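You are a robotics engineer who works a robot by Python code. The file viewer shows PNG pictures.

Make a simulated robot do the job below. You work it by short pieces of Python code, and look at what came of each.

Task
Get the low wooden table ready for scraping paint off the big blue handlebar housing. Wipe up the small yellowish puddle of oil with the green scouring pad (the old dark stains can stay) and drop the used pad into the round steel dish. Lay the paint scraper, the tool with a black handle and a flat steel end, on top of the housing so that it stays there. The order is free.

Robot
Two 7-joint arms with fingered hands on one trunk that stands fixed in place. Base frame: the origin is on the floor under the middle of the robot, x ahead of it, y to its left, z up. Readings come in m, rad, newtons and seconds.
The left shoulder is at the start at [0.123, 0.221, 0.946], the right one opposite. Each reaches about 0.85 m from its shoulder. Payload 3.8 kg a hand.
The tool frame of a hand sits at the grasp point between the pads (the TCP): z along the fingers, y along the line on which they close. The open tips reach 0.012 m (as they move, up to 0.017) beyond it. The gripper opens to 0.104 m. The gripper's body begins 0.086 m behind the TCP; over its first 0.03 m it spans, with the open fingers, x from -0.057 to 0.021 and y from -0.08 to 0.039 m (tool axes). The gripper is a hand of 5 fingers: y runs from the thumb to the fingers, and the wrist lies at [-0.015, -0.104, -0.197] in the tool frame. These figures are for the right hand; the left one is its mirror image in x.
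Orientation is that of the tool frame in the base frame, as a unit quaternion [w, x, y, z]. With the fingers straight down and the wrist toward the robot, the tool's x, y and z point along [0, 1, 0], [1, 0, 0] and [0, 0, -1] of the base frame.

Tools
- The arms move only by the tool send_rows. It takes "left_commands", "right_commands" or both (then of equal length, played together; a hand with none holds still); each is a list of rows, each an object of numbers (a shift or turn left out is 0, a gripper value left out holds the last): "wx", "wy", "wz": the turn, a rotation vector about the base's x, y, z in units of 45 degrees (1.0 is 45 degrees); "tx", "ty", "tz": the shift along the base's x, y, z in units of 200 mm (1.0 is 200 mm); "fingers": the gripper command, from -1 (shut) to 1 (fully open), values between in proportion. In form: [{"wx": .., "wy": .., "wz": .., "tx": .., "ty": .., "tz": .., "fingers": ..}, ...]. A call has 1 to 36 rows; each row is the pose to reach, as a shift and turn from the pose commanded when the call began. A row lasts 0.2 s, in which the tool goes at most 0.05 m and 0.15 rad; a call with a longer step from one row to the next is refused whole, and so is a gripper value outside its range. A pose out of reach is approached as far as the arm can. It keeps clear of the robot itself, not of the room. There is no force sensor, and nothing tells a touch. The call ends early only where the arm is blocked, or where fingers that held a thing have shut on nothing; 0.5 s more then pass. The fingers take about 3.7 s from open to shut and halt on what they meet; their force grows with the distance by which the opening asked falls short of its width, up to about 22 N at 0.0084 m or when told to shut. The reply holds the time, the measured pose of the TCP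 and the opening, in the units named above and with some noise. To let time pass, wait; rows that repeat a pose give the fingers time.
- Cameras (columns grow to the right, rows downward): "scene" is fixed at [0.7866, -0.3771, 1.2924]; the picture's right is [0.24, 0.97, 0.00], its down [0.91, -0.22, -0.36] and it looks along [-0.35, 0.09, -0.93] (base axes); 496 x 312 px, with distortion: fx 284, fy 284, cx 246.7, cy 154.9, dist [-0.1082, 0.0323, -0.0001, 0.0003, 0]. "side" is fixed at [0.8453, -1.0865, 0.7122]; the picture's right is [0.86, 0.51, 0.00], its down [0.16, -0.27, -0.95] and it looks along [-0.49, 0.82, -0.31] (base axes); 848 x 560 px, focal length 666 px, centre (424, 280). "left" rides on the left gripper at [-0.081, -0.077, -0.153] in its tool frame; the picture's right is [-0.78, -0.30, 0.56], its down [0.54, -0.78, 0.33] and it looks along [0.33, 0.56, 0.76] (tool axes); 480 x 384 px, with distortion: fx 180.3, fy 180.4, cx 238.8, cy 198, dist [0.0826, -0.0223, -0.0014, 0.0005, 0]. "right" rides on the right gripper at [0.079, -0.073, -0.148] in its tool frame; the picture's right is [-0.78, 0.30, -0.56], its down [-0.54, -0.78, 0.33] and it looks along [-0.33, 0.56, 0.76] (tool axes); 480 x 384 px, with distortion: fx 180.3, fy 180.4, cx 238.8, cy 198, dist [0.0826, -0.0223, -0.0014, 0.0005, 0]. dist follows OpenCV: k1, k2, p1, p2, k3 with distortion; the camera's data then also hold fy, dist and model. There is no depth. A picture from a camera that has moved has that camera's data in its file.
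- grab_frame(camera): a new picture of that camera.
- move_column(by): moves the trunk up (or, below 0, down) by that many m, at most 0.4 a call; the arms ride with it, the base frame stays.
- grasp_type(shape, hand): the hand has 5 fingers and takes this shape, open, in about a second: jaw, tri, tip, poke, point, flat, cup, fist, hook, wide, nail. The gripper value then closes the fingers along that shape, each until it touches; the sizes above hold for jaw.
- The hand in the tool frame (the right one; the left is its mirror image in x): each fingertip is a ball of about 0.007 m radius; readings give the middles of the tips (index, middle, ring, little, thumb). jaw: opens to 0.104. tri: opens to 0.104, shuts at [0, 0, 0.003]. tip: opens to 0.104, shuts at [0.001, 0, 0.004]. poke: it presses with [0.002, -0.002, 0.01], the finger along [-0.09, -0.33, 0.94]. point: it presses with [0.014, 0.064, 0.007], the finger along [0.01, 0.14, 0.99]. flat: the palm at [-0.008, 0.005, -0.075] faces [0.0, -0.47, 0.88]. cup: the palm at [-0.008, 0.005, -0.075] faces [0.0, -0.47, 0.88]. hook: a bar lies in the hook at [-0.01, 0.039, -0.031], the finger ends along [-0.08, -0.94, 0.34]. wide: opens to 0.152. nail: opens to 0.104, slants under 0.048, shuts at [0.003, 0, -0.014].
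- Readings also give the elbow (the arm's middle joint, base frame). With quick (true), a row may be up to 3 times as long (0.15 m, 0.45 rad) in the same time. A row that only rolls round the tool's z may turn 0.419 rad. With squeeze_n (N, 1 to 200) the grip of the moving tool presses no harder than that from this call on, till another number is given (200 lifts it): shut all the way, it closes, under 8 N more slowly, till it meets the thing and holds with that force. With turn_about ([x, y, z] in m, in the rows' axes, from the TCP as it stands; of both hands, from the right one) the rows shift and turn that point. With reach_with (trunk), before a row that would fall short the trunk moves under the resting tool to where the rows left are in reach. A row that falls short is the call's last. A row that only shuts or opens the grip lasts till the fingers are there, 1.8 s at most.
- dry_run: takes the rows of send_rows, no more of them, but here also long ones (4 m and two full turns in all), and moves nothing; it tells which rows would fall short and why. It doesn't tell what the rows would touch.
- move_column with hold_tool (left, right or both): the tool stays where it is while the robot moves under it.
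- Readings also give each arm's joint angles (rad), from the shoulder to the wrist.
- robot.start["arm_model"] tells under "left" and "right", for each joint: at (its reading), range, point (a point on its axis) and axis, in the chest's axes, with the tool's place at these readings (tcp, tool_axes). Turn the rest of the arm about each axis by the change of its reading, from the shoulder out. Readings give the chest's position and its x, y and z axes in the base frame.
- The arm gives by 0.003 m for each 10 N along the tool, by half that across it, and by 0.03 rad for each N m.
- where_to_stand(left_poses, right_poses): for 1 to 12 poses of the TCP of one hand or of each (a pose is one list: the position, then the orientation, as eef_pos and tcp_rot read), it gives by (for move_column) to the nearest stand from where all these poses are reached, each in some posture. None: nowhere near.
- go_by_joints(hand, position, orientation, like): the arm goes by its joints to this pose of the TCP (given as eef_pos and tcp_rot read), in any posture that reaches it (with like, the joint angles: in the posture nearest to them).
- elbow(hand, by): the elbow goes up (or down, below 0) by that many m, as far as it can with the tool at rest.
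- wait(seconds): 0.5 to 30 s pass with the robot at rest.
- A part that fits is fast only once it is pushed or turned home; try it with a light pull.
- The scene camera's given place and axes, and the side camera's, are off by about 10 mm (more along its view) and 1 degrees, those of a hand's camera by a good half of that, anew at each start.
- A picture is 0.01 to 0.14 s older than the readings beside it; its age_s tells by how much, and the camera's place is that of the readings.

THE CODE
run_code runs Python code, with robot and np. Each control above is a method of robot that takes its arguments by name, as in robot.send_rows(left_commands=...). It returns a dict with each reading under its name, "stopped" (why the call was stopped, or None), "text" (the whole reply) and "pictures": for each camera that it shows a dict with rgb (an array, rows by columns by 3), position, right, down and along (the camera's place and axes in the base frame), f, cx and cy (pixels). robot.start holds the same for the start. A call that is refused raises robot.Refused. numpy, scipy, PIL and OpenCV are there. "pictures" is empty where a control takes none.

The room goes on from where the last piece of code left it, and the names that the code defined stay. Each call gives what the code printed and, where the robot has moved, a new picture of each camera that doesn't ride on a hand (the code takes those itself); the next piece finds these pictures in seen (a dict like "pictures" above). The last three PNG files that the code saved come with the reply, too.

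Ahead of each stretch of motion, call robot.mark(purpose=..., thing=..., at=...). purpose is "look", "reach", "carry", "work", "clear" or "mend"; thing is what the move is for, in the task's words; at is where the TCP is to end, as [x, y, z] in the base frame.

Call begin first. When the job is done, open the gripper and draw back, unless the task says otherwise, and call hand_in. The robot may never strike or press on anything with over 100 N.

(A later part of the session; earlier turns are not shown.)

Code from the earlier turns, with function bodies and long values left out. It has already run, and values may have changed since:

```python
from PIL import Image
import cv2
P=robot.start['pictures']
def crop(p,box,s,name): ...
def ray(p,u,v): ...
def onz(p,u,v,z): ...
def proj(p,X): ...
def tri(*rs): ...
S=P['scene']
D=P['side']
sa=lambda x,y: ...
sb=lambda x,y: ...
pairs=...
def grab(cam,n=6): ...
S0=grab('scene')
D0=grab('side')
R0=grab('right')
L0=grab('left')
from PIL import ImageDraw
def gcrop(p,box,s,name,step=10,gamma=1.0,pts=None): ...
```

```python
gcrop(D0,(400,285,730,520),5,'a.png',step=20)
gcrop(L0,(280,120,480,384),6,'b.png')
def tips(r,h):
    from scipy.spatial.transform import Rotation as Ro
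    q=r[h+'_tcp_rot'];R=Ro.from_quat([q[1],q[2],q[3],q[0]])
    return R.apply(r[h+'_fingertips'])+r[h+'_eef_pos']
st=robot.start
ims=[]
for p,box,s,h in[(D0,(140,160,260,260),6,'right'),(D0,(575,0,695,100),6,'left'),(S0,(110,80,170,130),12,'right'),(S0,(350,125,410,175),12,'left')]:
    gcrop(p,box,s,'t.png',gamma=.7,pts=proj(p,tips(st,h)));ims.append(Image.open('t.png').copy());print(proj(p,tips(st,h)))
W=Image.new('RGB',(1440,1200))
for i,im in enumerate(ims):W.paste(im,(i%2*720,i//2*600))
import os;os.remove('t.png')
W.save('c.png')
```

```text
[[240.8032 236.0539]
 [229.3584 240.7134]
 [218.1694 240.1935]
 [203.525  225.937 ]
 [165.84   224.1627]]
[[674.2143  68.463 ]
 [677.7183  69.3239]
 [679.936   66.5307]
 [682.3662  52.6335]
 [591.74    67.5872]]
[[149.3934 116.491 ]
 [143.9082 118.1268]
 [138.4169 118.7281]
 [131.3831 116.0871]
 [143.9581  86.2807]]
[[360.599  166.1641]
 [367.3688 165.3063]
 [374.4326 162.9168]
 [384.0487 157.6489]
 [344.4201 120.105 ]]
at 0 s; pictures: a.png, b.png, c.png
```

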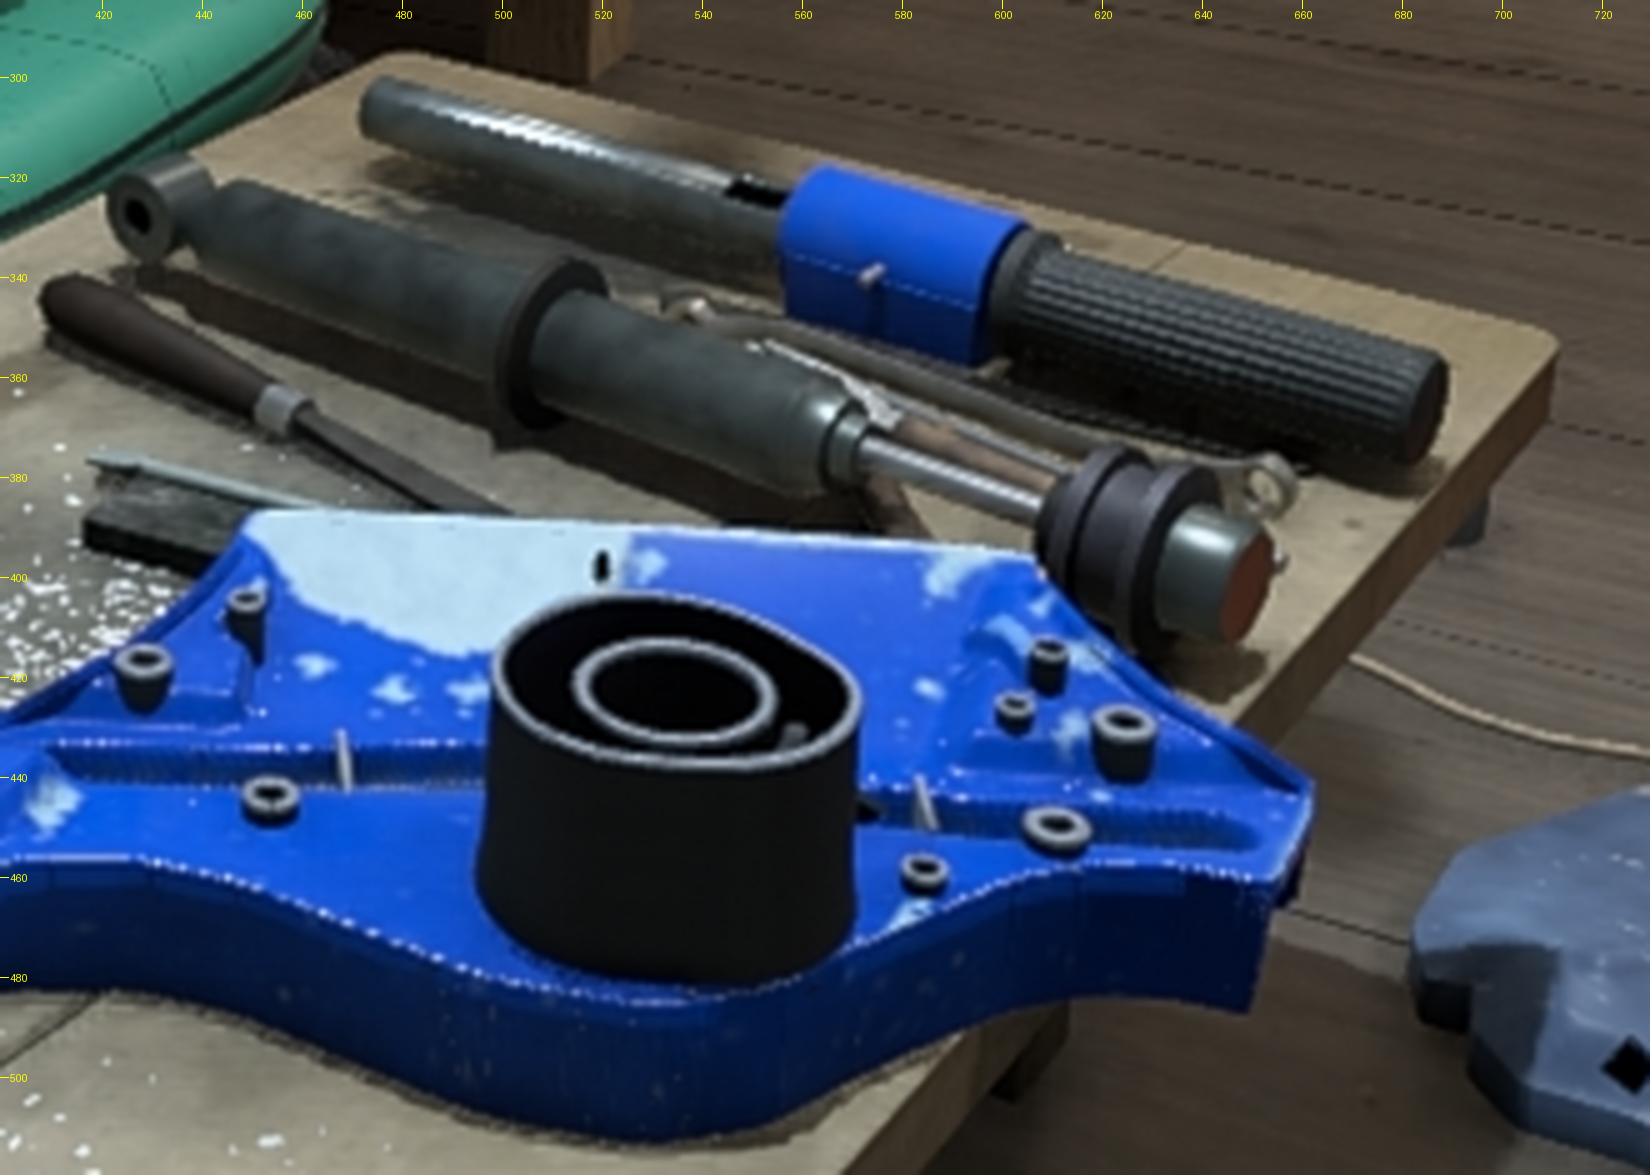

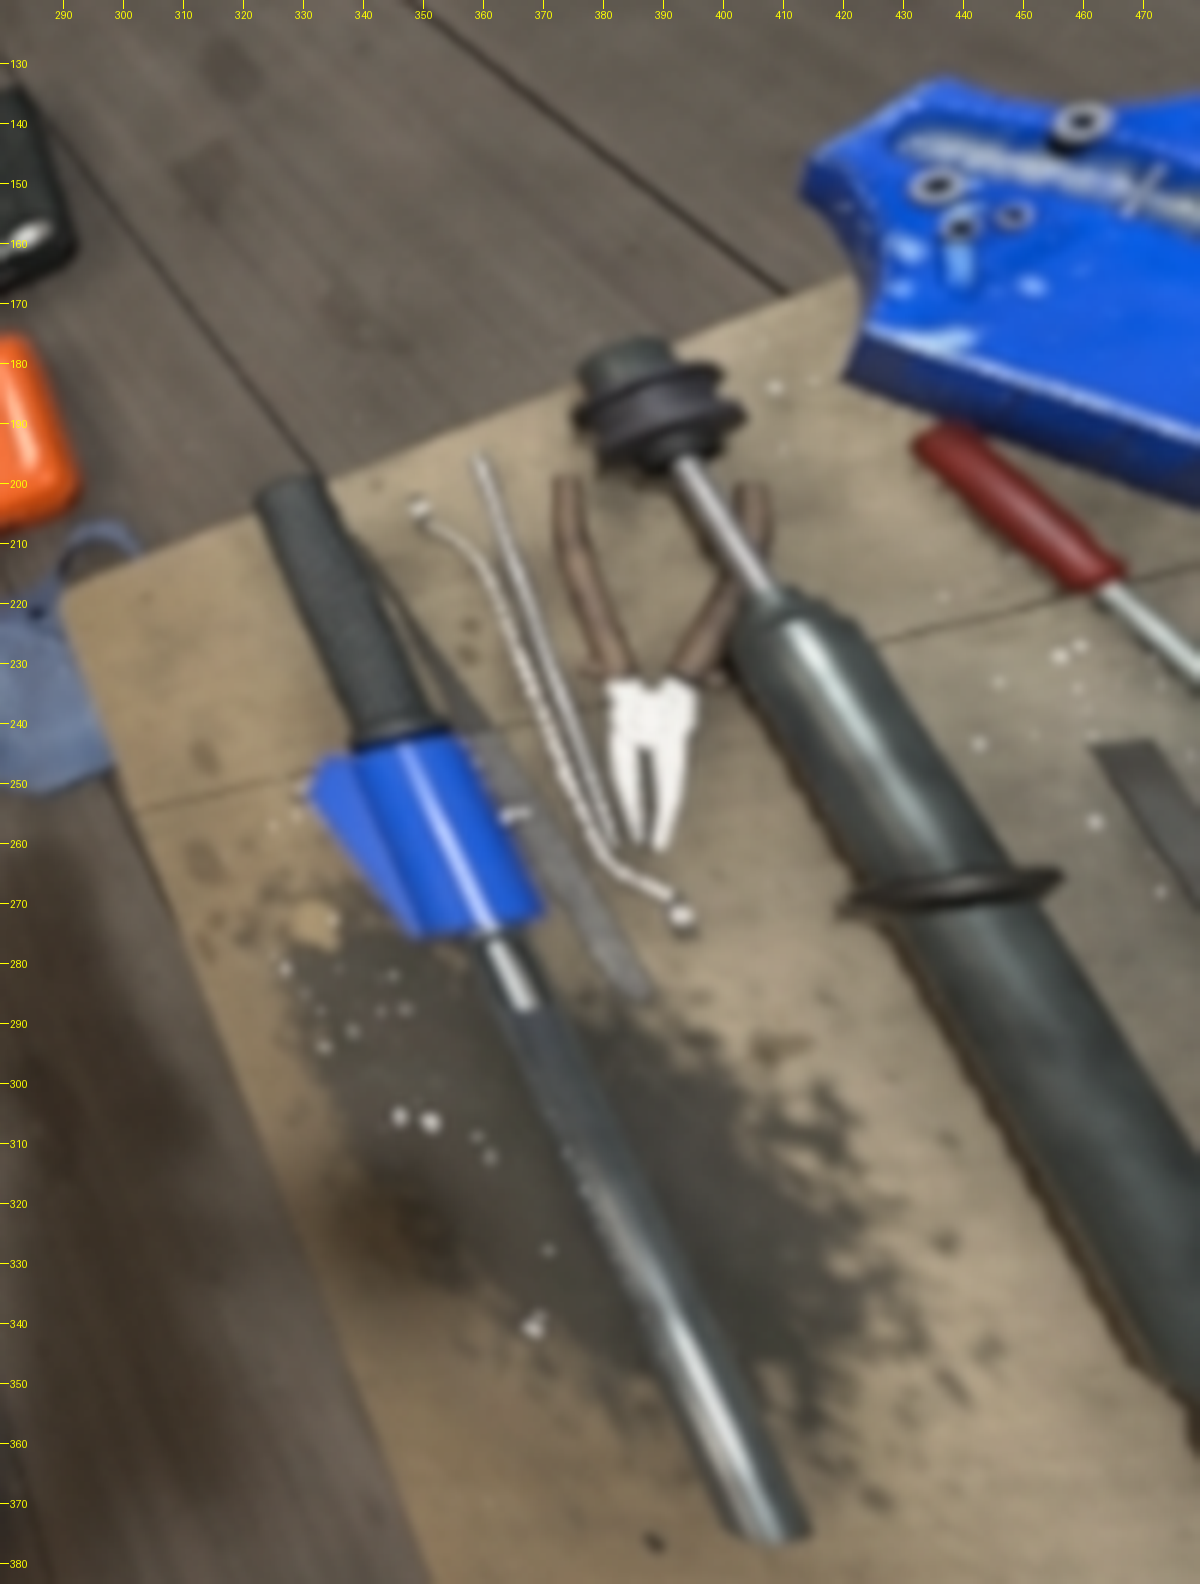

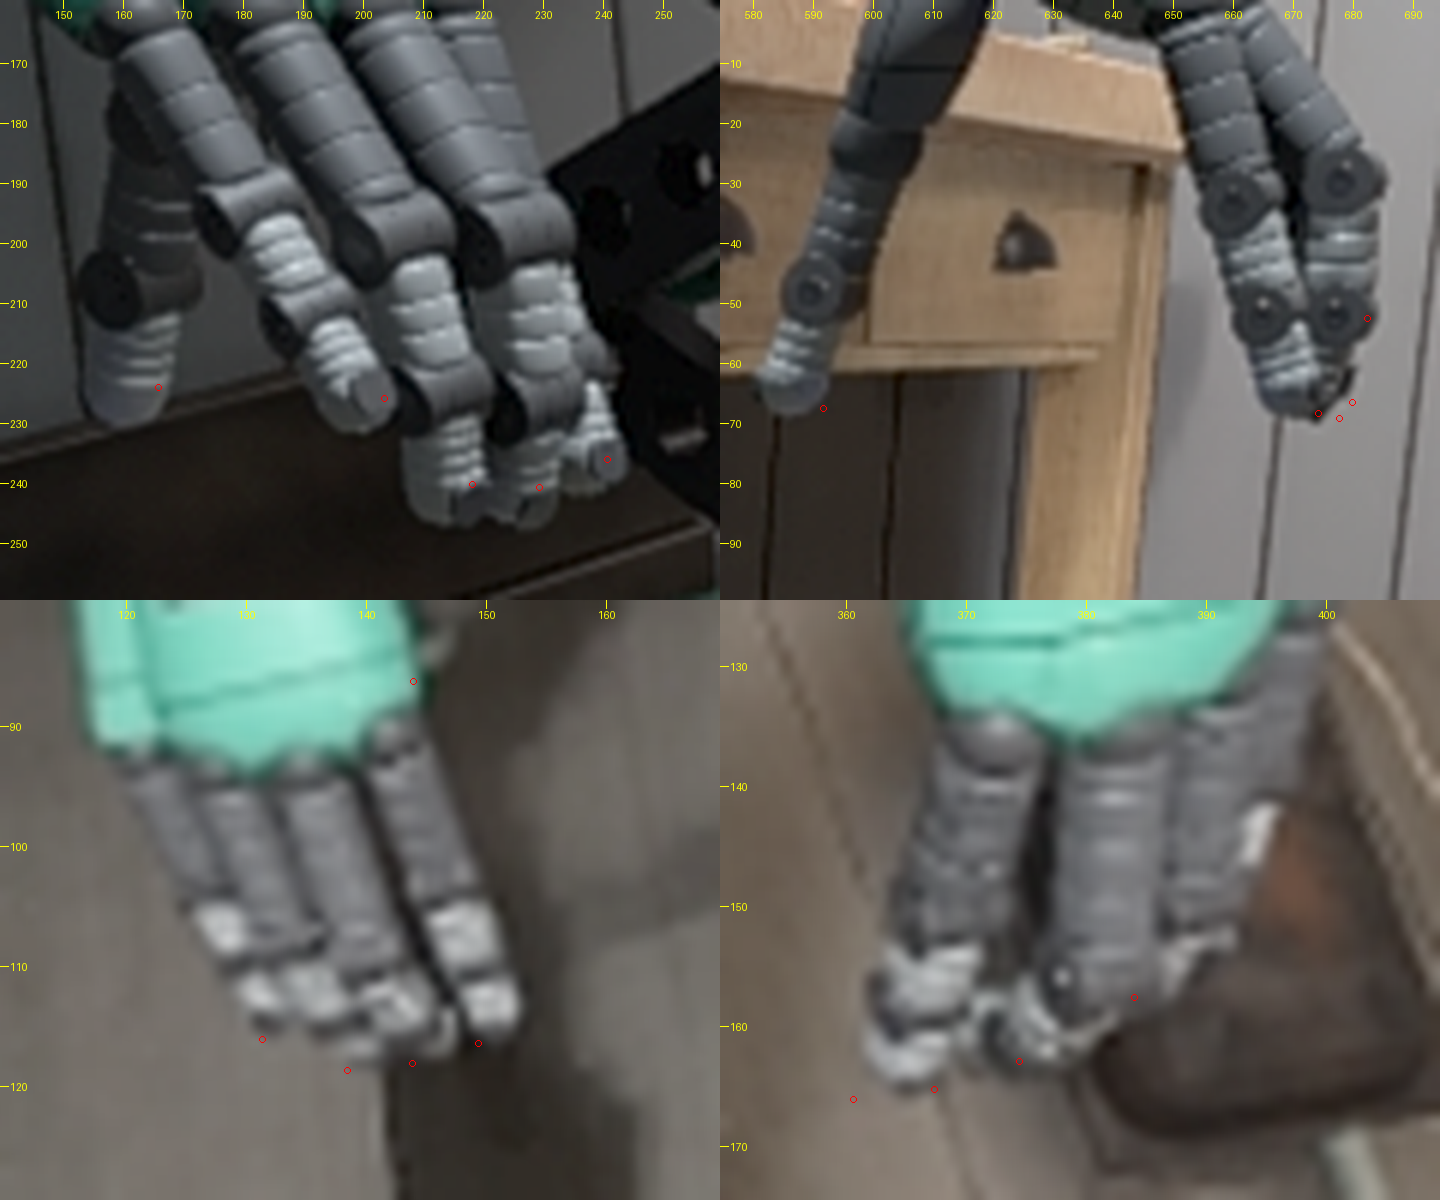

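```python
from scipy.spatial.transform import Rotation as Ro
from scipy.optimize import least_squares
def C(cam,x0,y0,s): return lambda x,y:(cam,x0+x/s-.5,y0+y/s-.5)
R_=C('R0',40,60,6);S_=C('S',145,115,9);Dc=C('D',170,330,5);Da=C('D',400,285,5);L_=C('L0',280,120,6);R3=C('R0',0,0,3);Db=C('D',160,270,3);Sa=C('S',140,105,6)
obs={'dish':[R_(586,739),S_(540,252),Dc(845,269)],
'boss3':[R_(1067,483),S_(410,801),Da(270,793)],
'boss4':[R_(978,499),S_(461,660),Da(143,660)],
'boss5':[R_(943,436),S_(530,673),Da(246,599)],
'boss1':[R_(995,146),S_(792,1125),Da(1124,721),L_(936,186)],
'boss2':[R_(1056,216),S_(680,1145),Da(1056,824),L_(1083,121)],
'bA':[S_(764,1066),Da(1015,706),L_(1013,215)],
'bB':[S_(806,1062),Da(1048,650),L_(960,228)],
'b6':[S_(591,1112),Da(924,868)],
'ring':[R_(1138,303),S_(486,989),Da(675,692)],
'ferrule':[R_(419,304),S_(904,423),Da(282,408)],
'T_f1':[R_(276,477),S_(824,258),Dc(1168,167)],
'T_f2':[R_(425,477),S_(785,336),Dc(1210,222)],
'T_f4':[S_(950,1017),L_(775,386),R_(826,127)],
'T_pf':[R_(936,807),Dc(743,564)],
'bl1':[R_(607,241),S_(909,637),L_(1090,748)],
'bl2':[R_(631,270),S_(876,638),L_(1153,740)],
'hcorner':[S_(906,996),L_(866,326),R_(877,78),Da(1035,556)],
'hhole':[S_(726,795),Da(602,566),R_(882,255)],
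'spot1':[S_(781,1002),Da(929,687),L_(1032,286),R_(943,188)],
'spot2':[S_(557,715),Da(315,664),R_(951,400)],
'sdriver':[S_(845,748),R_(745,240),L_(1102,587)],
'eye':[R3(86,297),Da(137,213)],
'T_seamL':[L_(135,808),Da(1183,242)],
'T_seamR':[S_(53,794),Db(543,808)],
}
tr=tips(st,'right');tl=tips(st,'left')
A_=C('D',140,160,6);B_=C('D',575,0,6);E_=C('S',110,80,12);F_=C('S',350,125,12)
known=[(A_(122,385),tr[4],1.5),(A_(355,395),tr[3],1.5),(A_(445,487),tr[2],1.5),(A_(520,492),tr[1],1.5),(A_(592,460),tr[0],1.5),(B_(73,380),tl[4],1.5),(B_(573,385),tl[0],1.5),(E_(488,415),tr[0],1.2),(F_(188,458),tl[0],1.2)]
pics={'S':(S0,'S'),'D':(D0,'D'),'R0':(R0,'R'),'L0':(L0,'L')}
mounts=['S','D','R','L']
def corr(p,x):
    B=np.c_[p['right'],p['down'],p['along']]
    U,_,Vt=np.linalg.svd(B);B=U@Vt
    B2=B@Ro.from_rotvec(x[3:]).as_matrix()
    q=dict(p);q['position']=p['position']+B@x[:3];q['right'],q['down'],q['along']=B2.T
    return q
def BA(verbose=True):
    global M,PT,ZT,cams
    names=list(obs)
    X0=[tri(*[ray(pics[c][0],u,v) for c,u,v in obs[n]])[0] for n in names]
    def f(x,det=False):
        m={k:x[6*i:6*i+6] for i,k in enumerate(mounts)}
        cs={k:corr(p,m[mm]) for k,(p,mm) in pics.items()}
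        zt=x[24];X=x[25:].reshape(-1,3);r=[]
        for k in mounts:
            s=1 if k in'SD' else .6
            r+=list(m[k][:3]/(s*np.array([.006,.006,.01])))+list(m[k][3:]/(s*.011))
        for n,Y in zip(names,X):
            e=[proj(cs[c],Y)[0]-(u,v) for c,u,v in obs[n]]
            if det:print(n,Y,np.round(np.ravel(e),1))
            r+=list(np.ravel(e)/.4)
            if n.startswith('T_'):r.append((Y[2]-zt)/.0005)
        for (c,u,v),Y,s in known:
            e=proj(cs[c],Y)[0]-(u,v);r+=list(e/s)
            if det:print(c,e)
        return np.array(r)
    s=least_squares(f,np.r_[np.zeros(24),.275,np.ravel(X0)],loss='soft_l1',f_scale=2,x_scale=.01)
    if verbose:f(s.x,True)
    M={k:s.x[6*i:6*i+6] for i,k in enumerate(mounts)};ZT=s.x[24];PT=dict(zip(names,s.x[25:].reshape(-1,3)))
    cams={k:corr(p,M[mm]) for k,(p,mm) in pics.items()}
    cov=np.linalg.inv(s.jac.T@s.jac)
    print(M,ZT,np.sqrt(np.diag(cov))[24:28])
BA()
```

```text
dish [ 0.3278 -0.4389  0.2915] [ 0.1 -0.1  0.  -0.3  0.   0.1]
boss3 [ 0.5522 -0.5287  0.3167] [ 0.3 -0.1  0.3 -0.3 -0.   0.1]
boss4 [ 0.5038 -0.4995  0.3209] [ 0.1  0.1  0.1 -0.1  0.   0. ]
boss5 [ 0.5163 -0.4732  0.3271] [ 0.2 -0.5  0.2 -0.4 -0.1  0.2]
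boss1 [ 0.7054 -0.4138  0.3196] [-0.1 -0.4  0.2 -0.  -0.   0.1  0.2 -0. ]
boss2 [ 0.7022 -0.4559  0.316 ] [ 0.3 -0.   0.  -0.   0.   0.   0.   0.2]
bA [ 0.6827 -0.4194  0.3198] [ 0.1  0.1  0.1 -0.   0.1  0.1]
bB [ 0.6852 -0.4039  0.327 ] [ 0.  0.  0. -0.  0.  0.]
b6 [ 0.6829 -0.4855  0.3159] [-0. -0.  0.  0.]
ring [ 0.6356 -0.5098  0.3561] [-0.1 -0.1 -0.2 -0.1  0.   0. ]
ferrule [ 0.4407 -0.3098  0.2898] [-0.2 -0.1 -0.5  0.2  0.   0. ]
T_f1 [ 0.3577 -0.3213  0.2803] [ 0.   0.1  0.4  0.3 -0.1 -0.1]
T_f2 [ 0.3878 -0.3467  0.2803] [-0.1 -0.2 -0.   0.2 -0.1  0.1]
T_f4 [ 0.6775 -0.3468  0.2803] [ 0.2  0.1  0.1 -0.1 -0.2  0. ]
T_pf [ 0.385  -0.5549  0.2803] [-0.   0.1  0.   0. ]
bl1 [ 0.5269 -0.327   0.2822] [-0.  0. -0. -0. -0. -0.]
bl2 [ 0.5229 -0.3403  0.2824] [ 0.3 -0.  -0.2 -0.3 -0.2  0.2]
hcorner [ 0.6702 -0.363   0.3275] [-0.1 -0.1 -0.6 -0.3  0.3 -0.2 -0.4  0.1]
hhole [ 0.5804 -0.4114  0.324 ] [-0.1 -0.1  0.2 -0.1 -0.1  0.3]
spot1 [ 0.6601 -0.4087  0.3127] [-0.1  0.1 -0.  -0.1 -0.1 -0.   0.   0.1]
spot2 [ 0.5342 -0.4715  0.3149] [-0.8  0.6  0.3 -0.4 -0.6  4. ]
sdriver [ 0.5681 -0.3614  0.2913] [ 0.4  0.2 -0.3  0.1  0.2 -0.2]
eye [ 0.3529 -0.2409  0.308 ] [-0.   0.1  0.1 -0.1]
T_seamL [ 0.6319 -0.0366  0.2803] [ 0.2  0.1  0.1 -0.1]
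T_seamR [ 0.5093 -0.6761  0.2802] [ 0.1  0.3 -0.1 -0.1]
D [1.0093 0.875 ]
D [0.203  0.6032]
D [ 0.1163 -0.514 ]
D [-1.1058 -0.9264]
D [-1.6292 -0.3851]
D [0.3937 0.7715]
D [-0.3229  0.1101]
S [ 0.3249 -0.5258]
S [-0.1916  0.1431]
{'S': array([-0.0026,  0.0001,  0.009 , -0.0106, -0.0051,  0.0046]), 'D': array([-0.0011,  0.0001,  0.003 , -0.0027,  0.0057,  0.0098]), 'R': array([-0.0003,  0.0055, -0.0215,  0.0012, -0.0008, -0.0027]), 'L': array([ 0.002 , -0.0008,  0.0022,  0.0008,  0.0038, -0.0018])} 0.28030557693642216 [0.0016 0.0018 0.0019 0.0016]
at 0 s; pictures: none, as the robot has not moved
```

```python
gcrop(R0,(190,150,310,310),7,'a.png',gamma=.6,pts=np.r_[proj(R0,tr)])
gcrop(R0,(190,150,310,310),7,'b.png',gamma=.6,pts=np.r_[proj(cams['R0'],tr)])
gcrop(L0,(170,150,290,325),7,'c.png',gamma=.6,pts=np.r_[proj(cams['L0'],tl)])
print(proj(R0,tr),proj(cams['R0'],tr),proj(L0,tl))
```

```text
[[248.2736 187.6571]
 [259.0272 195.7894]
 [271.059  201.3296]
 [291.0621 205.1147]
 [215.314  300.0607]] [[247.7954 184.6183]
 [257.5875 192.1512]
 [268.5496 197.2642]
 [286.5364 200.5301]
 [218.6369 280.8272]] [[227.5654 187.6998]
 [217.7272 194.5683]
 [206.3844 200.9004]
 [186.1971 204.0574]
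 [258.638  296.4501]]
at 0 s; pictures: a.png, b.png, c.png
```

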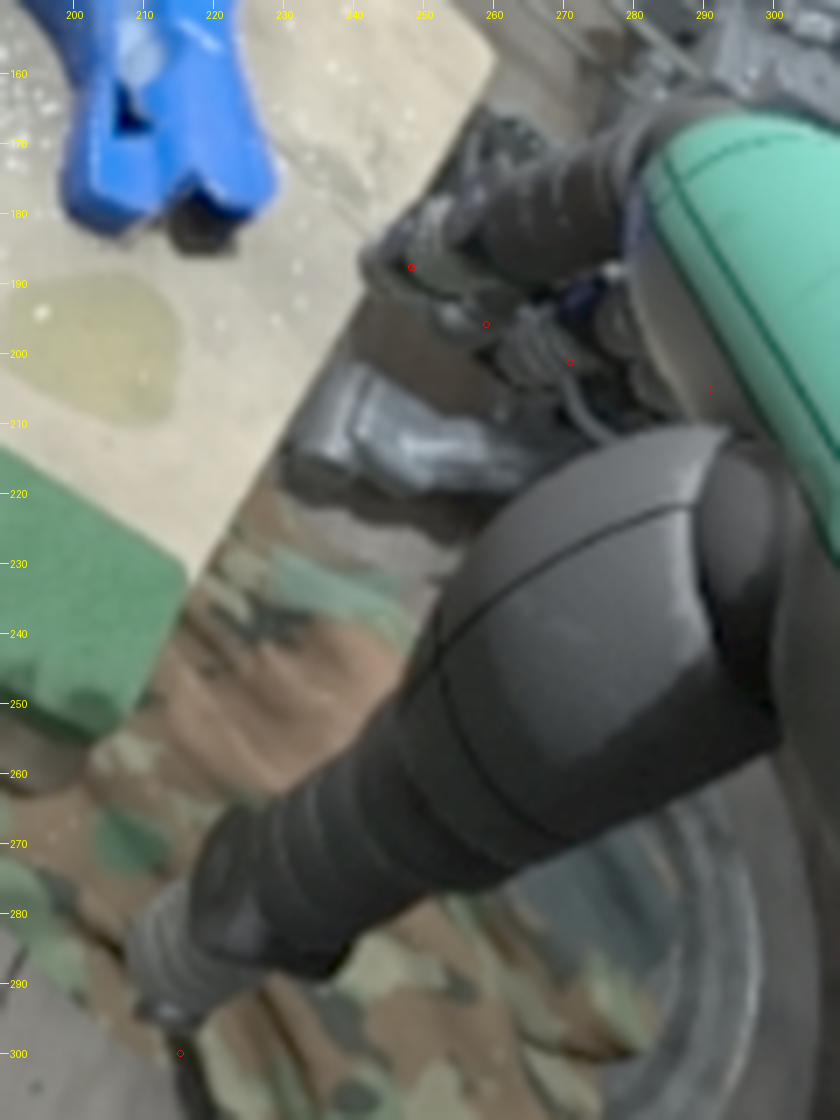

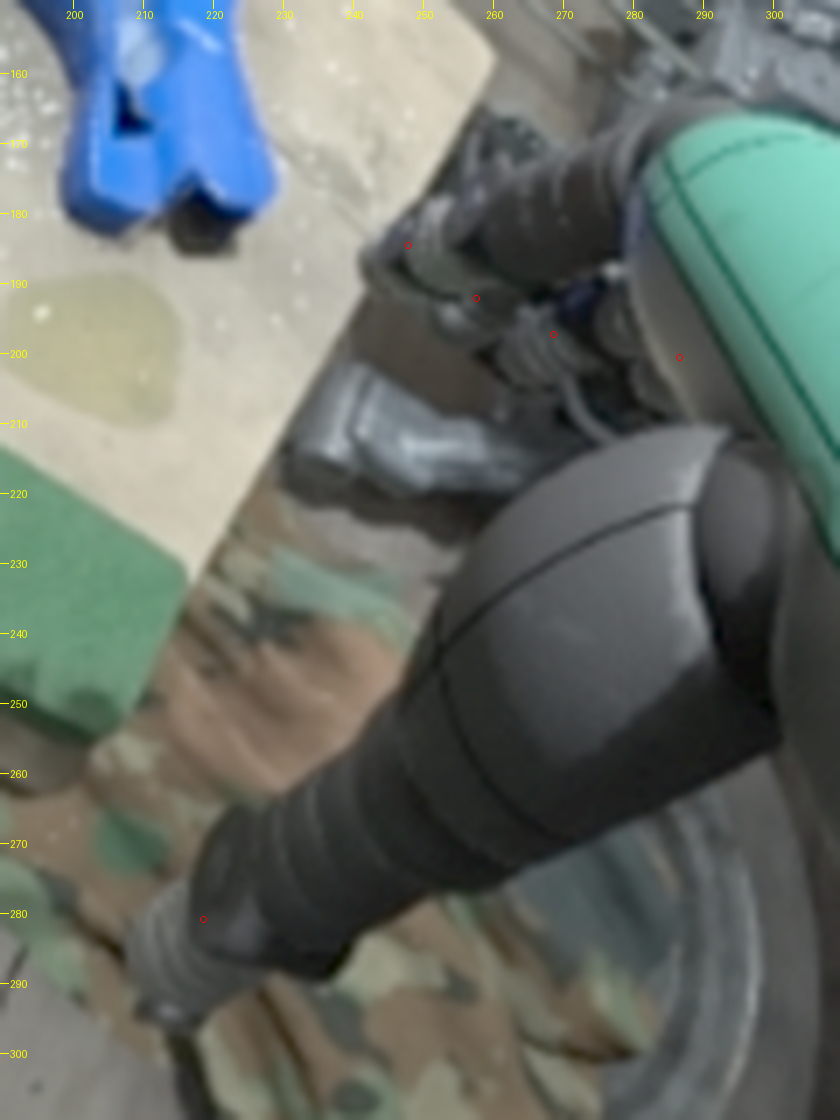

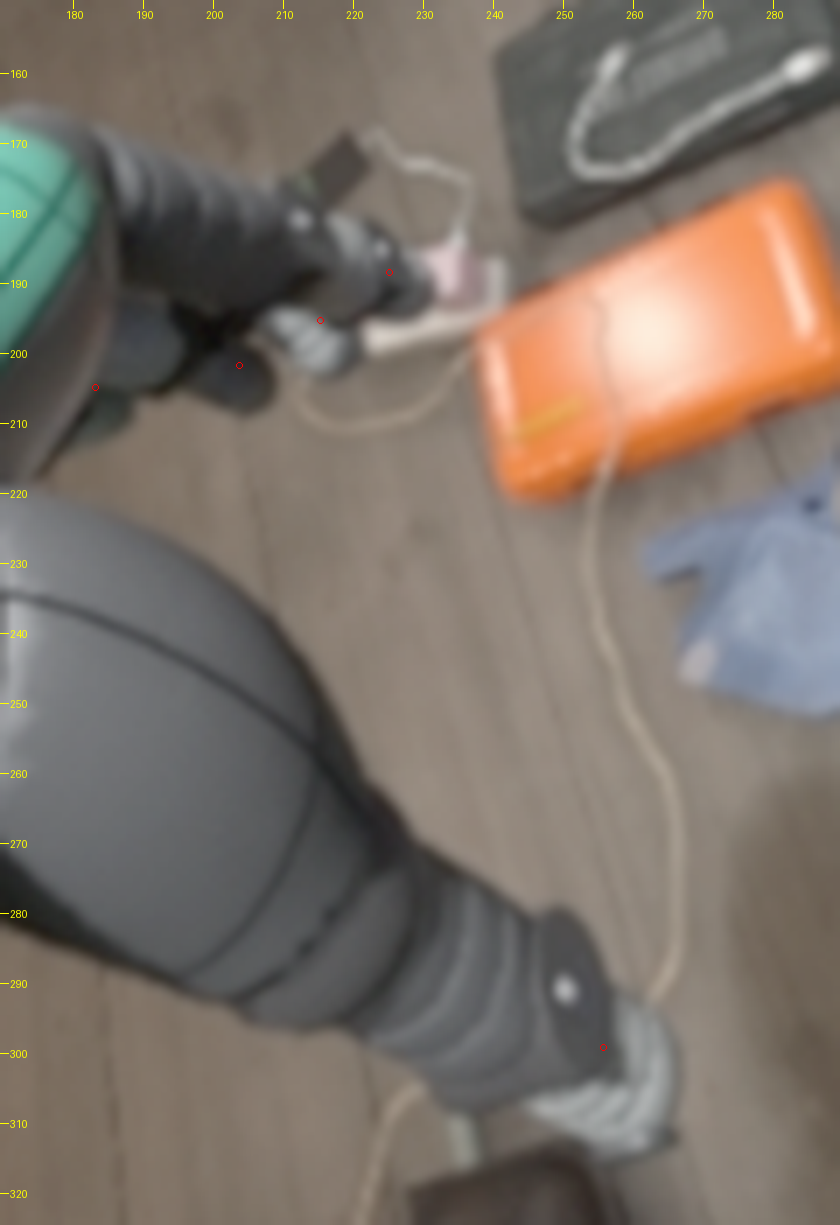

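```python
known+=[(('R0',216.5,287),tr[4],1.5),(('R0',247,187),tr[0],1.5),(('R0',257,194),tr[1],1.5),(('L0',256,304),tl[4],1.5),(('L0',225,190),tl[0],1.5),(('L0',215,198),tl[1],1.5),(('L0',203,203),tl[2],1.5)]
obs['spot2']=obs['spot2'][:2]
BA()
def ortho(p,z,xr,yr,res,name=None,gamma=.8,marks=[]):
    # picture: right = +y, down = +x
    xs=np.arange(xr[0],xr[1],res);ys=np.arange(yr[0],yr[1],res)
    Y,X=np.meshgrid(ys,xs)
    c=np.stack([X,Y,np.full_like(X,z)],-1)-p['position']
    a=c@p['right']/(c@p['along']);b=c@p['down']/(c@p['along'])
    d=p.get('dist',np.zeros(5));r2=a*a+b*b;k=1+d[0]*r2+d[1]*r2*r2
    a2=a*k+2*d[2]*a*b+d[3]*(r2+2*a*a);b2=b*k+d[2]*(r2+2*b*b)+2*d[3]*a*b
    im=cv2.remap(p['rgb'],(a2*p['f']+p['cx']).astype('f4'),(b2*p.get('fy',p['f'])+p['cy']).astype('f4'),cv2.INTER_CUBIC)
    im=Image.fromarray((255*(im/255.)**gamma).astype('u1'));dr=ImageDraw.Draw(im,'RGBA')
    for x in np.arange(np.ceil(xr[0]/.02)*.02,xr[1],.02):
        v=(x-xr[0])/res;dr.line([(0,v),(im.width,v)],fill=(255,255,0,60));dr.text((2,v),'%.2f'%x,fill='yellow')
    for y in np.arange(np.ceil(yr[0]/.02)*.02,yr[1],.02):
        u=(y-yr[0])/res;dr.line([(u,0),(u,im.height)],fill=(255,255,0,60));dr.text((u,2),'%.2f'%y,fill='yellow')
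    for m in marks:
        m=np.atleast_2d(m);q=[((a[1]-yr[0])/res,(a[0]-xr[0])/res) for a in m]
        if len(q)==1:dr.ellipse([q[0][0]-3,q[0][1]-3,q[0][0]+3,q[0][1]+3],outline='red')
        else:dr.line(q+q[:1],fill='red')
    if name:im.save(name)
    return im
def hcat(ims,name):
    W=Image.new('RGB',(sum(i.width for i in ims),max(i.height for i in ims)));x=0
    for i in ims:W.paste(i,(x,0));x+=i.width
    W.save(name)
hcat([ortho(cams[c],ZT,(.22,.52),(-.70,-.47),.0004) for c in('S','D','R0')],'a.png')
hcat([ortho(cams[c],ZT+.03,(.22,.52),(-.70,-.47),.0004) for c in('S','D','R0')],'b.png')
hcat([ortho(cams[c],ZT+.01,(.28,.76),(-.56,-.18),.0005) for c in('S','R0')],'c.png')
```

```text
dish [ 0.3304 -0.4403  0.2927] [ 0.   0.1 -0.1 -0.2  0.1  0. ]
boss3 [ 0.5536 -0.5295  0.3179] [ 0.3  0.1  0.2 -0.3  0.1  0. ]
boss4 [ 0.5055 -0.5004  0.3221] [ 0.1  0.3  0.1 -0.1  0.1 -0. ]
boss5 [ 0.5179 -0.4742  0.3283] [ 0.2 -0.3  0.1 -0.3 -0.1  0.1]
boss1 [ 0.7065 -0.4147  0.3209] [-0.  -0.4  0.1  0.  -0.   0.1  0.2  0. ]
boss2 [ 0.7033 -0.4566  0.3173] [ 0.3  0.   0.  -0.   0.  -0.   0.   0.2]
bA [ 0.6838 -0.4202  0.3211] [ 0.1  0.2  0.1 -0.   0.1  0.1]
bB [ 0.6863 -0.4048  0.3282] [ 0.   0.   0.  -0.   0.1  0.1]
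b6 [ 0.684  -0.4862  0.3171] [-0. -0.  0.  0.]
ring [ 0.6367 -0.5103  0.3572] [-0.1  0.1 -0.2 -0.1  0.1 -0. ]
ferrule [ 0.4427 -0.3115  0.291 ] [-0.2 -0.1 -0.6  0.3  0.   0. ]
T_f1 [ 0.3602 -0.3231  0.2816] [ 0.   0.1  0.3  0.3 -0.1 -0.1]
T_f2 [ 0.3901 -0.3484  0.2816] [-0.1 -0.1 -0.1  0.2 -0.1  0. ]
T_f4 [ 0.6787 -0.3479  0.2816] [ 0.2  0.1  0.2 -0.1 -0.1 -0. ]
T_pf [ 0.3874 -0.556   0.2817] [ 0.   0.3  0.1 -0. ]
bl1 [ 0.5287 -0.3283  0.2833] [-0.1  0.  -0.1  0.   0.  -0.1]
bl2 [ 0.5246 -0.3415  0.2835] [ 0.2 -0.  -0.2 -0.3 -0.2  0.1]
hcorner [ 0.6713 -0.364   0.3287] [-0.1 -0.1 -0.5 -0.3  0.3 -0.3 -0.5  0.2]
hhole [ 0.5818 -0.4124  0.3252] [-0.2 -0.1  0.2 -0.1 -0.1  0.4]
spot1 [ 0.6613 -0.4096  0.314 ] [-0.1  0.1 -0.  -0.1 -0.1  0.   0.   0.1]
spot2 [ 0.5337 -0.4694  0.3134] [-0. -0.  0.  0.]
sdriver [ 0.5697 -0.3626  0.2924] [ 0.4  0.3 -0.4  0.1  0.2 -0.2]
eye [ 0.3552 -0.2431  0.3092] [-0.   0.1  0.1 -0.1]
T_seamL [ 0.6334 -0.0387  0.2816] [ 0.1  0.1  0.1 -0. ]
T_seamR [ 0.511  -0.6767  0.2815] [ 0.1  0.3 -0.1 -0.1]
D [0.4347 0.6274]
D [-0.362  0.532]
D [-0.4554 -0.5811]
D [-1.6714 -0.9954]
D [-2.1827 -0.4563]
D [0.1696 0.9785]
D [-0.5663  0.5028]
S [ 0.3344 -0.9266]
S [ 0.1359 -0.0562]
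R0 [ 0.0209 -1.9877]
R0 [-0.2735 -0.4594]
R0 [-0.3726  0.1142]
L0 [-0.1451 -0.4695]
L0 [-0.2397  0.2911]
L0 [-0.2456 -0.8087]
L0 [0.1632 0.6103]
{'S': array([-0.0011, -0.0013,  0.0105, -0.0135, -0.0074,  0.0049]), 'D': array([-0.001 , -0.0009,  0.003 , -0.0037,  0.0064,  0.0084]), 'R': array([ 0.001 ,  0.0028, -0.019 ,  0.0012,  0.0003, -0.0049]), 'L': array([ 0.0015, -0.0033,  0.0042,  0.0002,  0.0071, -0.0016])} 0.2816175761464126 [0.0012 0.0012 0.0012 0.0013]
at 0 s; pictures: a.png, b.png, c.png
```

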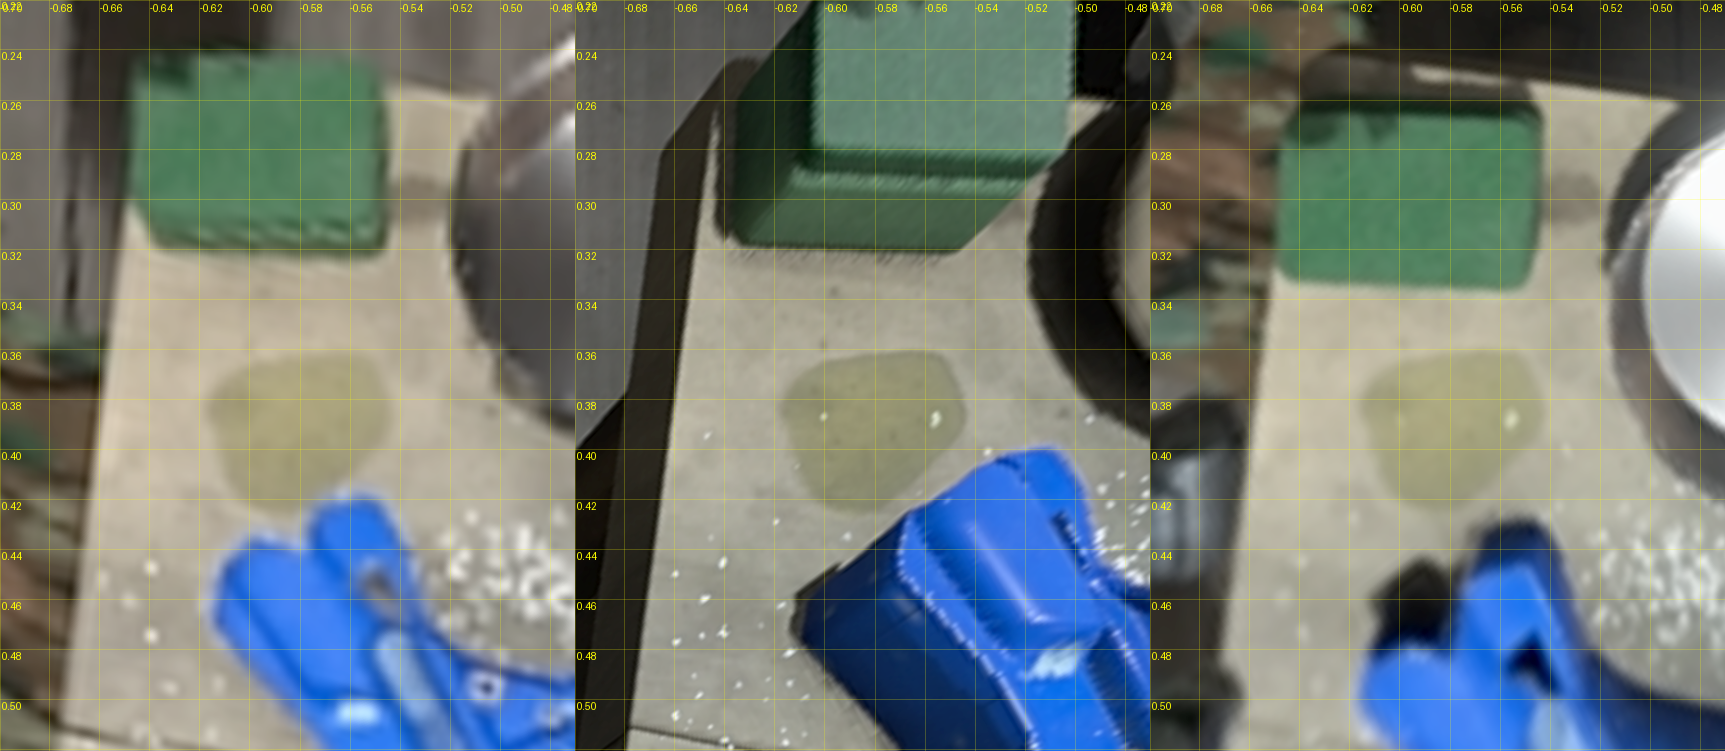

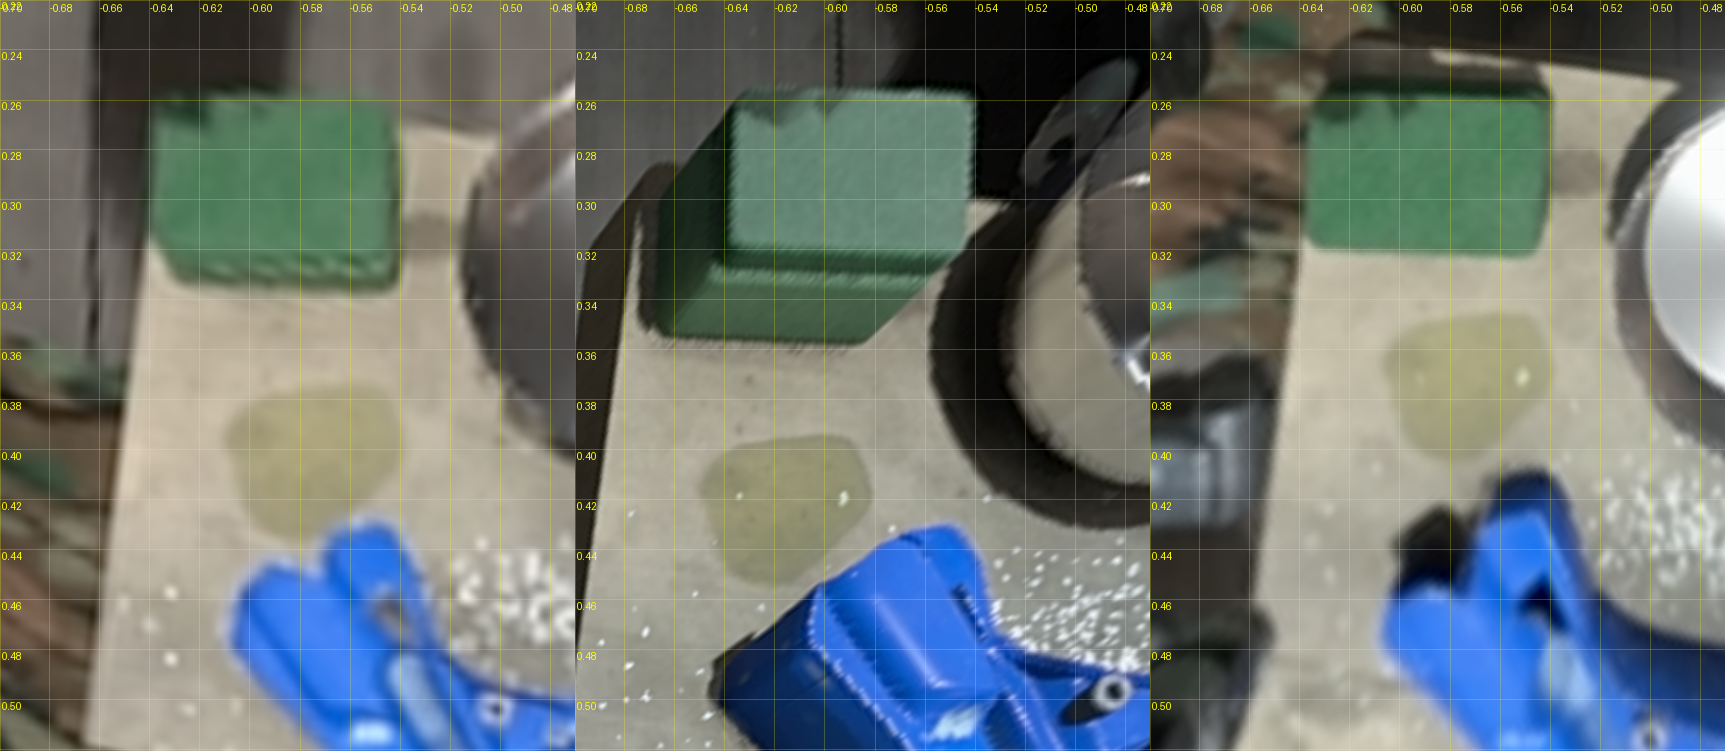

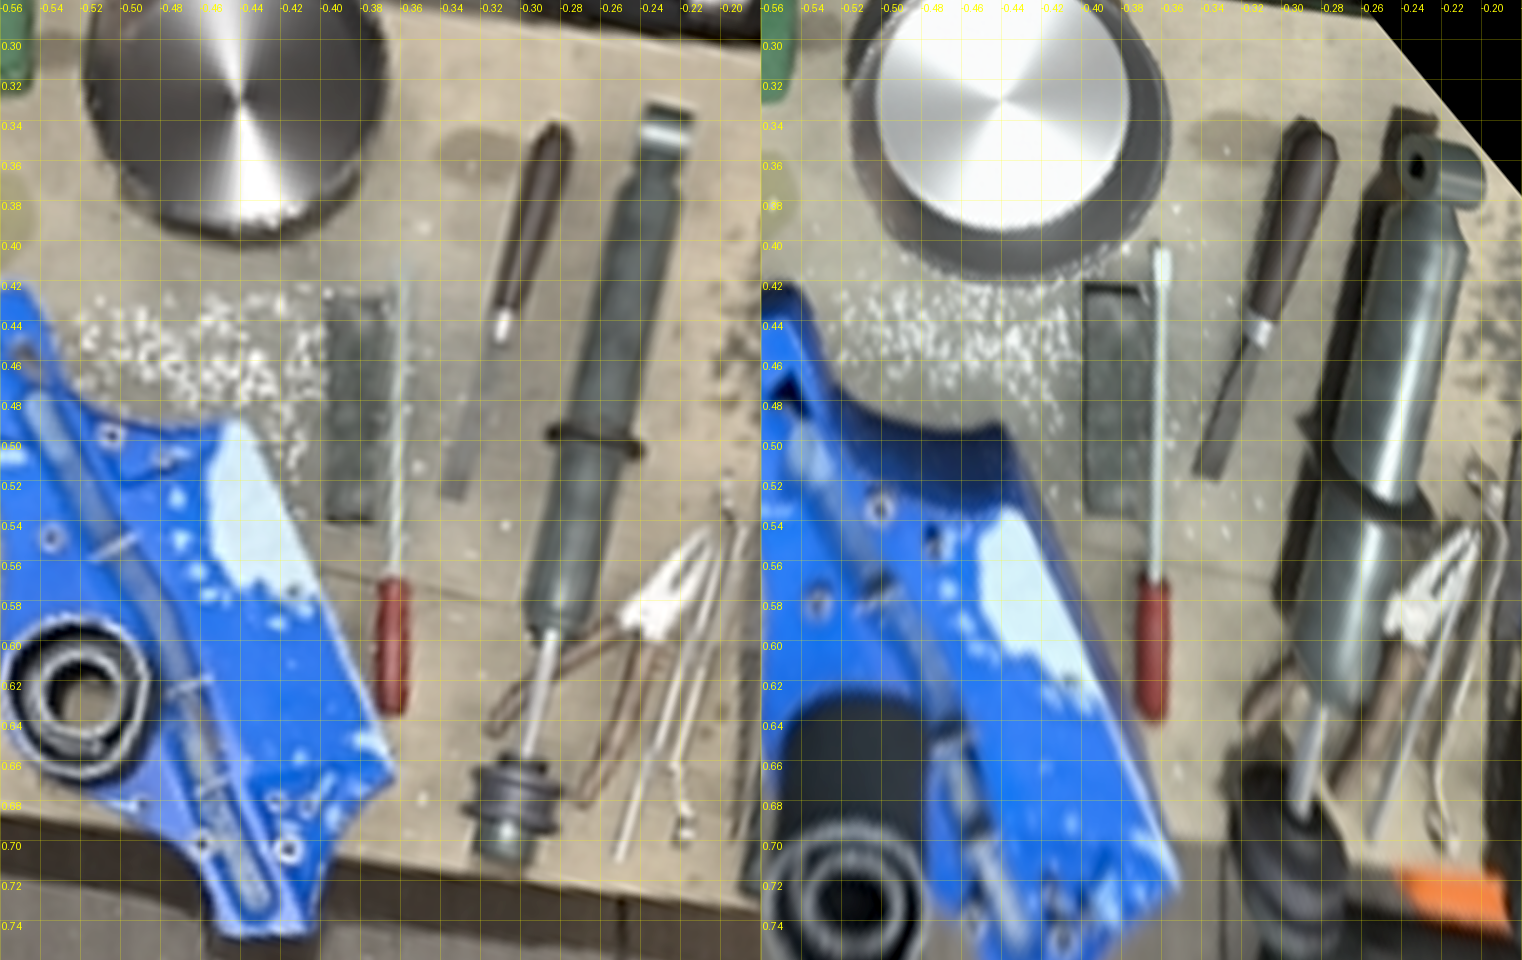

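```python
RD=Ro.from_matrix(np.array([[0,1,0],[1,0,0],[0,0,-1.]]).T)
def yawR(d): return Ro.from_euler('z',d,degrees=True)*RD
def quat(R): q=R.as_quat();return [q[3],q[0],q[1],q[2]]
def rot(q): return Ro.from_quat([q[1],q[2],q[3],q[0]])
rs=[robot.grab_frame(camera='scene') for _ in range(5)]
cp=np.mean([r['right_eef_pos'] for r in rs],0);cR=RD
print(cp,[r['right_eef_pos'] for r in rs])
def g(w): return float(np.clip(w/.104*2-1,-1,1))
def row(p,R,f=None):
    t=(np.array(p)-cp)/.2;w=(R*cR.inv()).as_rotvec()/(np.pi/4)
    d=dict(zip(('tx','ty','tz','wx','wy','wz'),map(float,np.r_[t,w])))
    if f is not None:d['fingers']=float(f)
    return d
e=np.array([.866,.5,0]);n=np.array([.5,-.866,0]);Z=np.array([0,0,1.])
plan=[([.289,-.586,.36],-1.5),([.289,-.586,.306],-1.5),([.30,-.59,.35],-10),(.0375*e+.68*n+.33*Z,-60),(.0375*e+.675*n+.304*Z,-60),(.0375*e+.73*n+.304*Z,-60),(.0375*e+.7*n+.37*Z,-60),([.33,-.44,.37],-80),([.33,-.44,.32],-80),([.39,-.296,.38],-106),([.39,-.296,.295],-106),([.39,-.296,.38],-106),([.54,-.5,.38],-60),([.54,-.5,.325],-60),([.57,-.46,.325],-67)]
r=robot.dry_run(right_commands=[row(p,yawR(y)) for p,y in plan]);print(r['text'])
```

```text
Traceback (most recent call last):
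  File "code8", line 7, in <module>
    cp=np.mean([r['right_eef_pos'] for r in rs],0);cR=RD
                ~^^^^^^^^^^^^^^^^^
KeyError: 'right_eef_pos'
at 0 s; pictures: none, as the robot has not moved
```

```python
cp=np.array(st['right_eef_pos']);cR=RD
def g(w): return float(np.clip(w/.104*2-1,-1,1))
def row(p,R,f=None):
    t=(np.array(p)-cp)/.2;w=(R*cR.inv()).as_rotvec()/(np.pi/4)
    d=dict(zip(('tx','ty','tz','wx','wy','wz'),map(float,np.r_[t,w])))
    if f is not None:d['fingers']=float(f)
    return d
e=np.array([.866,.5,0]);n=np.array([.5,-.866,0]);Z=np.array([0,0,1.])
plan=[([.289,-.586,.36],-1.5),([.289,-.586,.306],-1.5),([.30,-.59,.35],-10),(.0375*e+.68*n+.33*Z,-60),(.0375*e+.675*n+.304*Z,-60),(.0375*e+.73*n+.304*Z,-60),(.0375*e+.7*n+.37*Z,-60),([.33,-.44,.37],-80),([.33,-.44,.32],-80),([.39,-.296,.38],-106),([.39,-.296,.295],-106),([.39,-.296,.38],-106),([.54,-.5,.38],-60),([.54,-.5,.325],-60),([.57,-.46,.325],-67)]
r=robot.dry_run(right_commands=[row(p,yawR(y)) for p,y in plan]);print(r['text'])
hcat([ortho(cams[c],.3125,(.23,.35),(-.66,-.52),.00025) for c in('S','D','R0')],'a.png')
hcat([ortho(cams[c],.318,(.23,.43),(-.54,-.34),.00035) for c in('S','D','R0')],'b.png')
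```

```text
every row is in reach
right fingertips at the last pose, as now bent (base frame): [[0.598, -0.51, 0.321], [0.582, -0.517, 0.32], [0.567, -0.524, 0.324], [0.552, -0.528, 0.343], [0.546, -0.405, 0.322]]
at 0 s; pictures: scene, side, a.png, b.png
```

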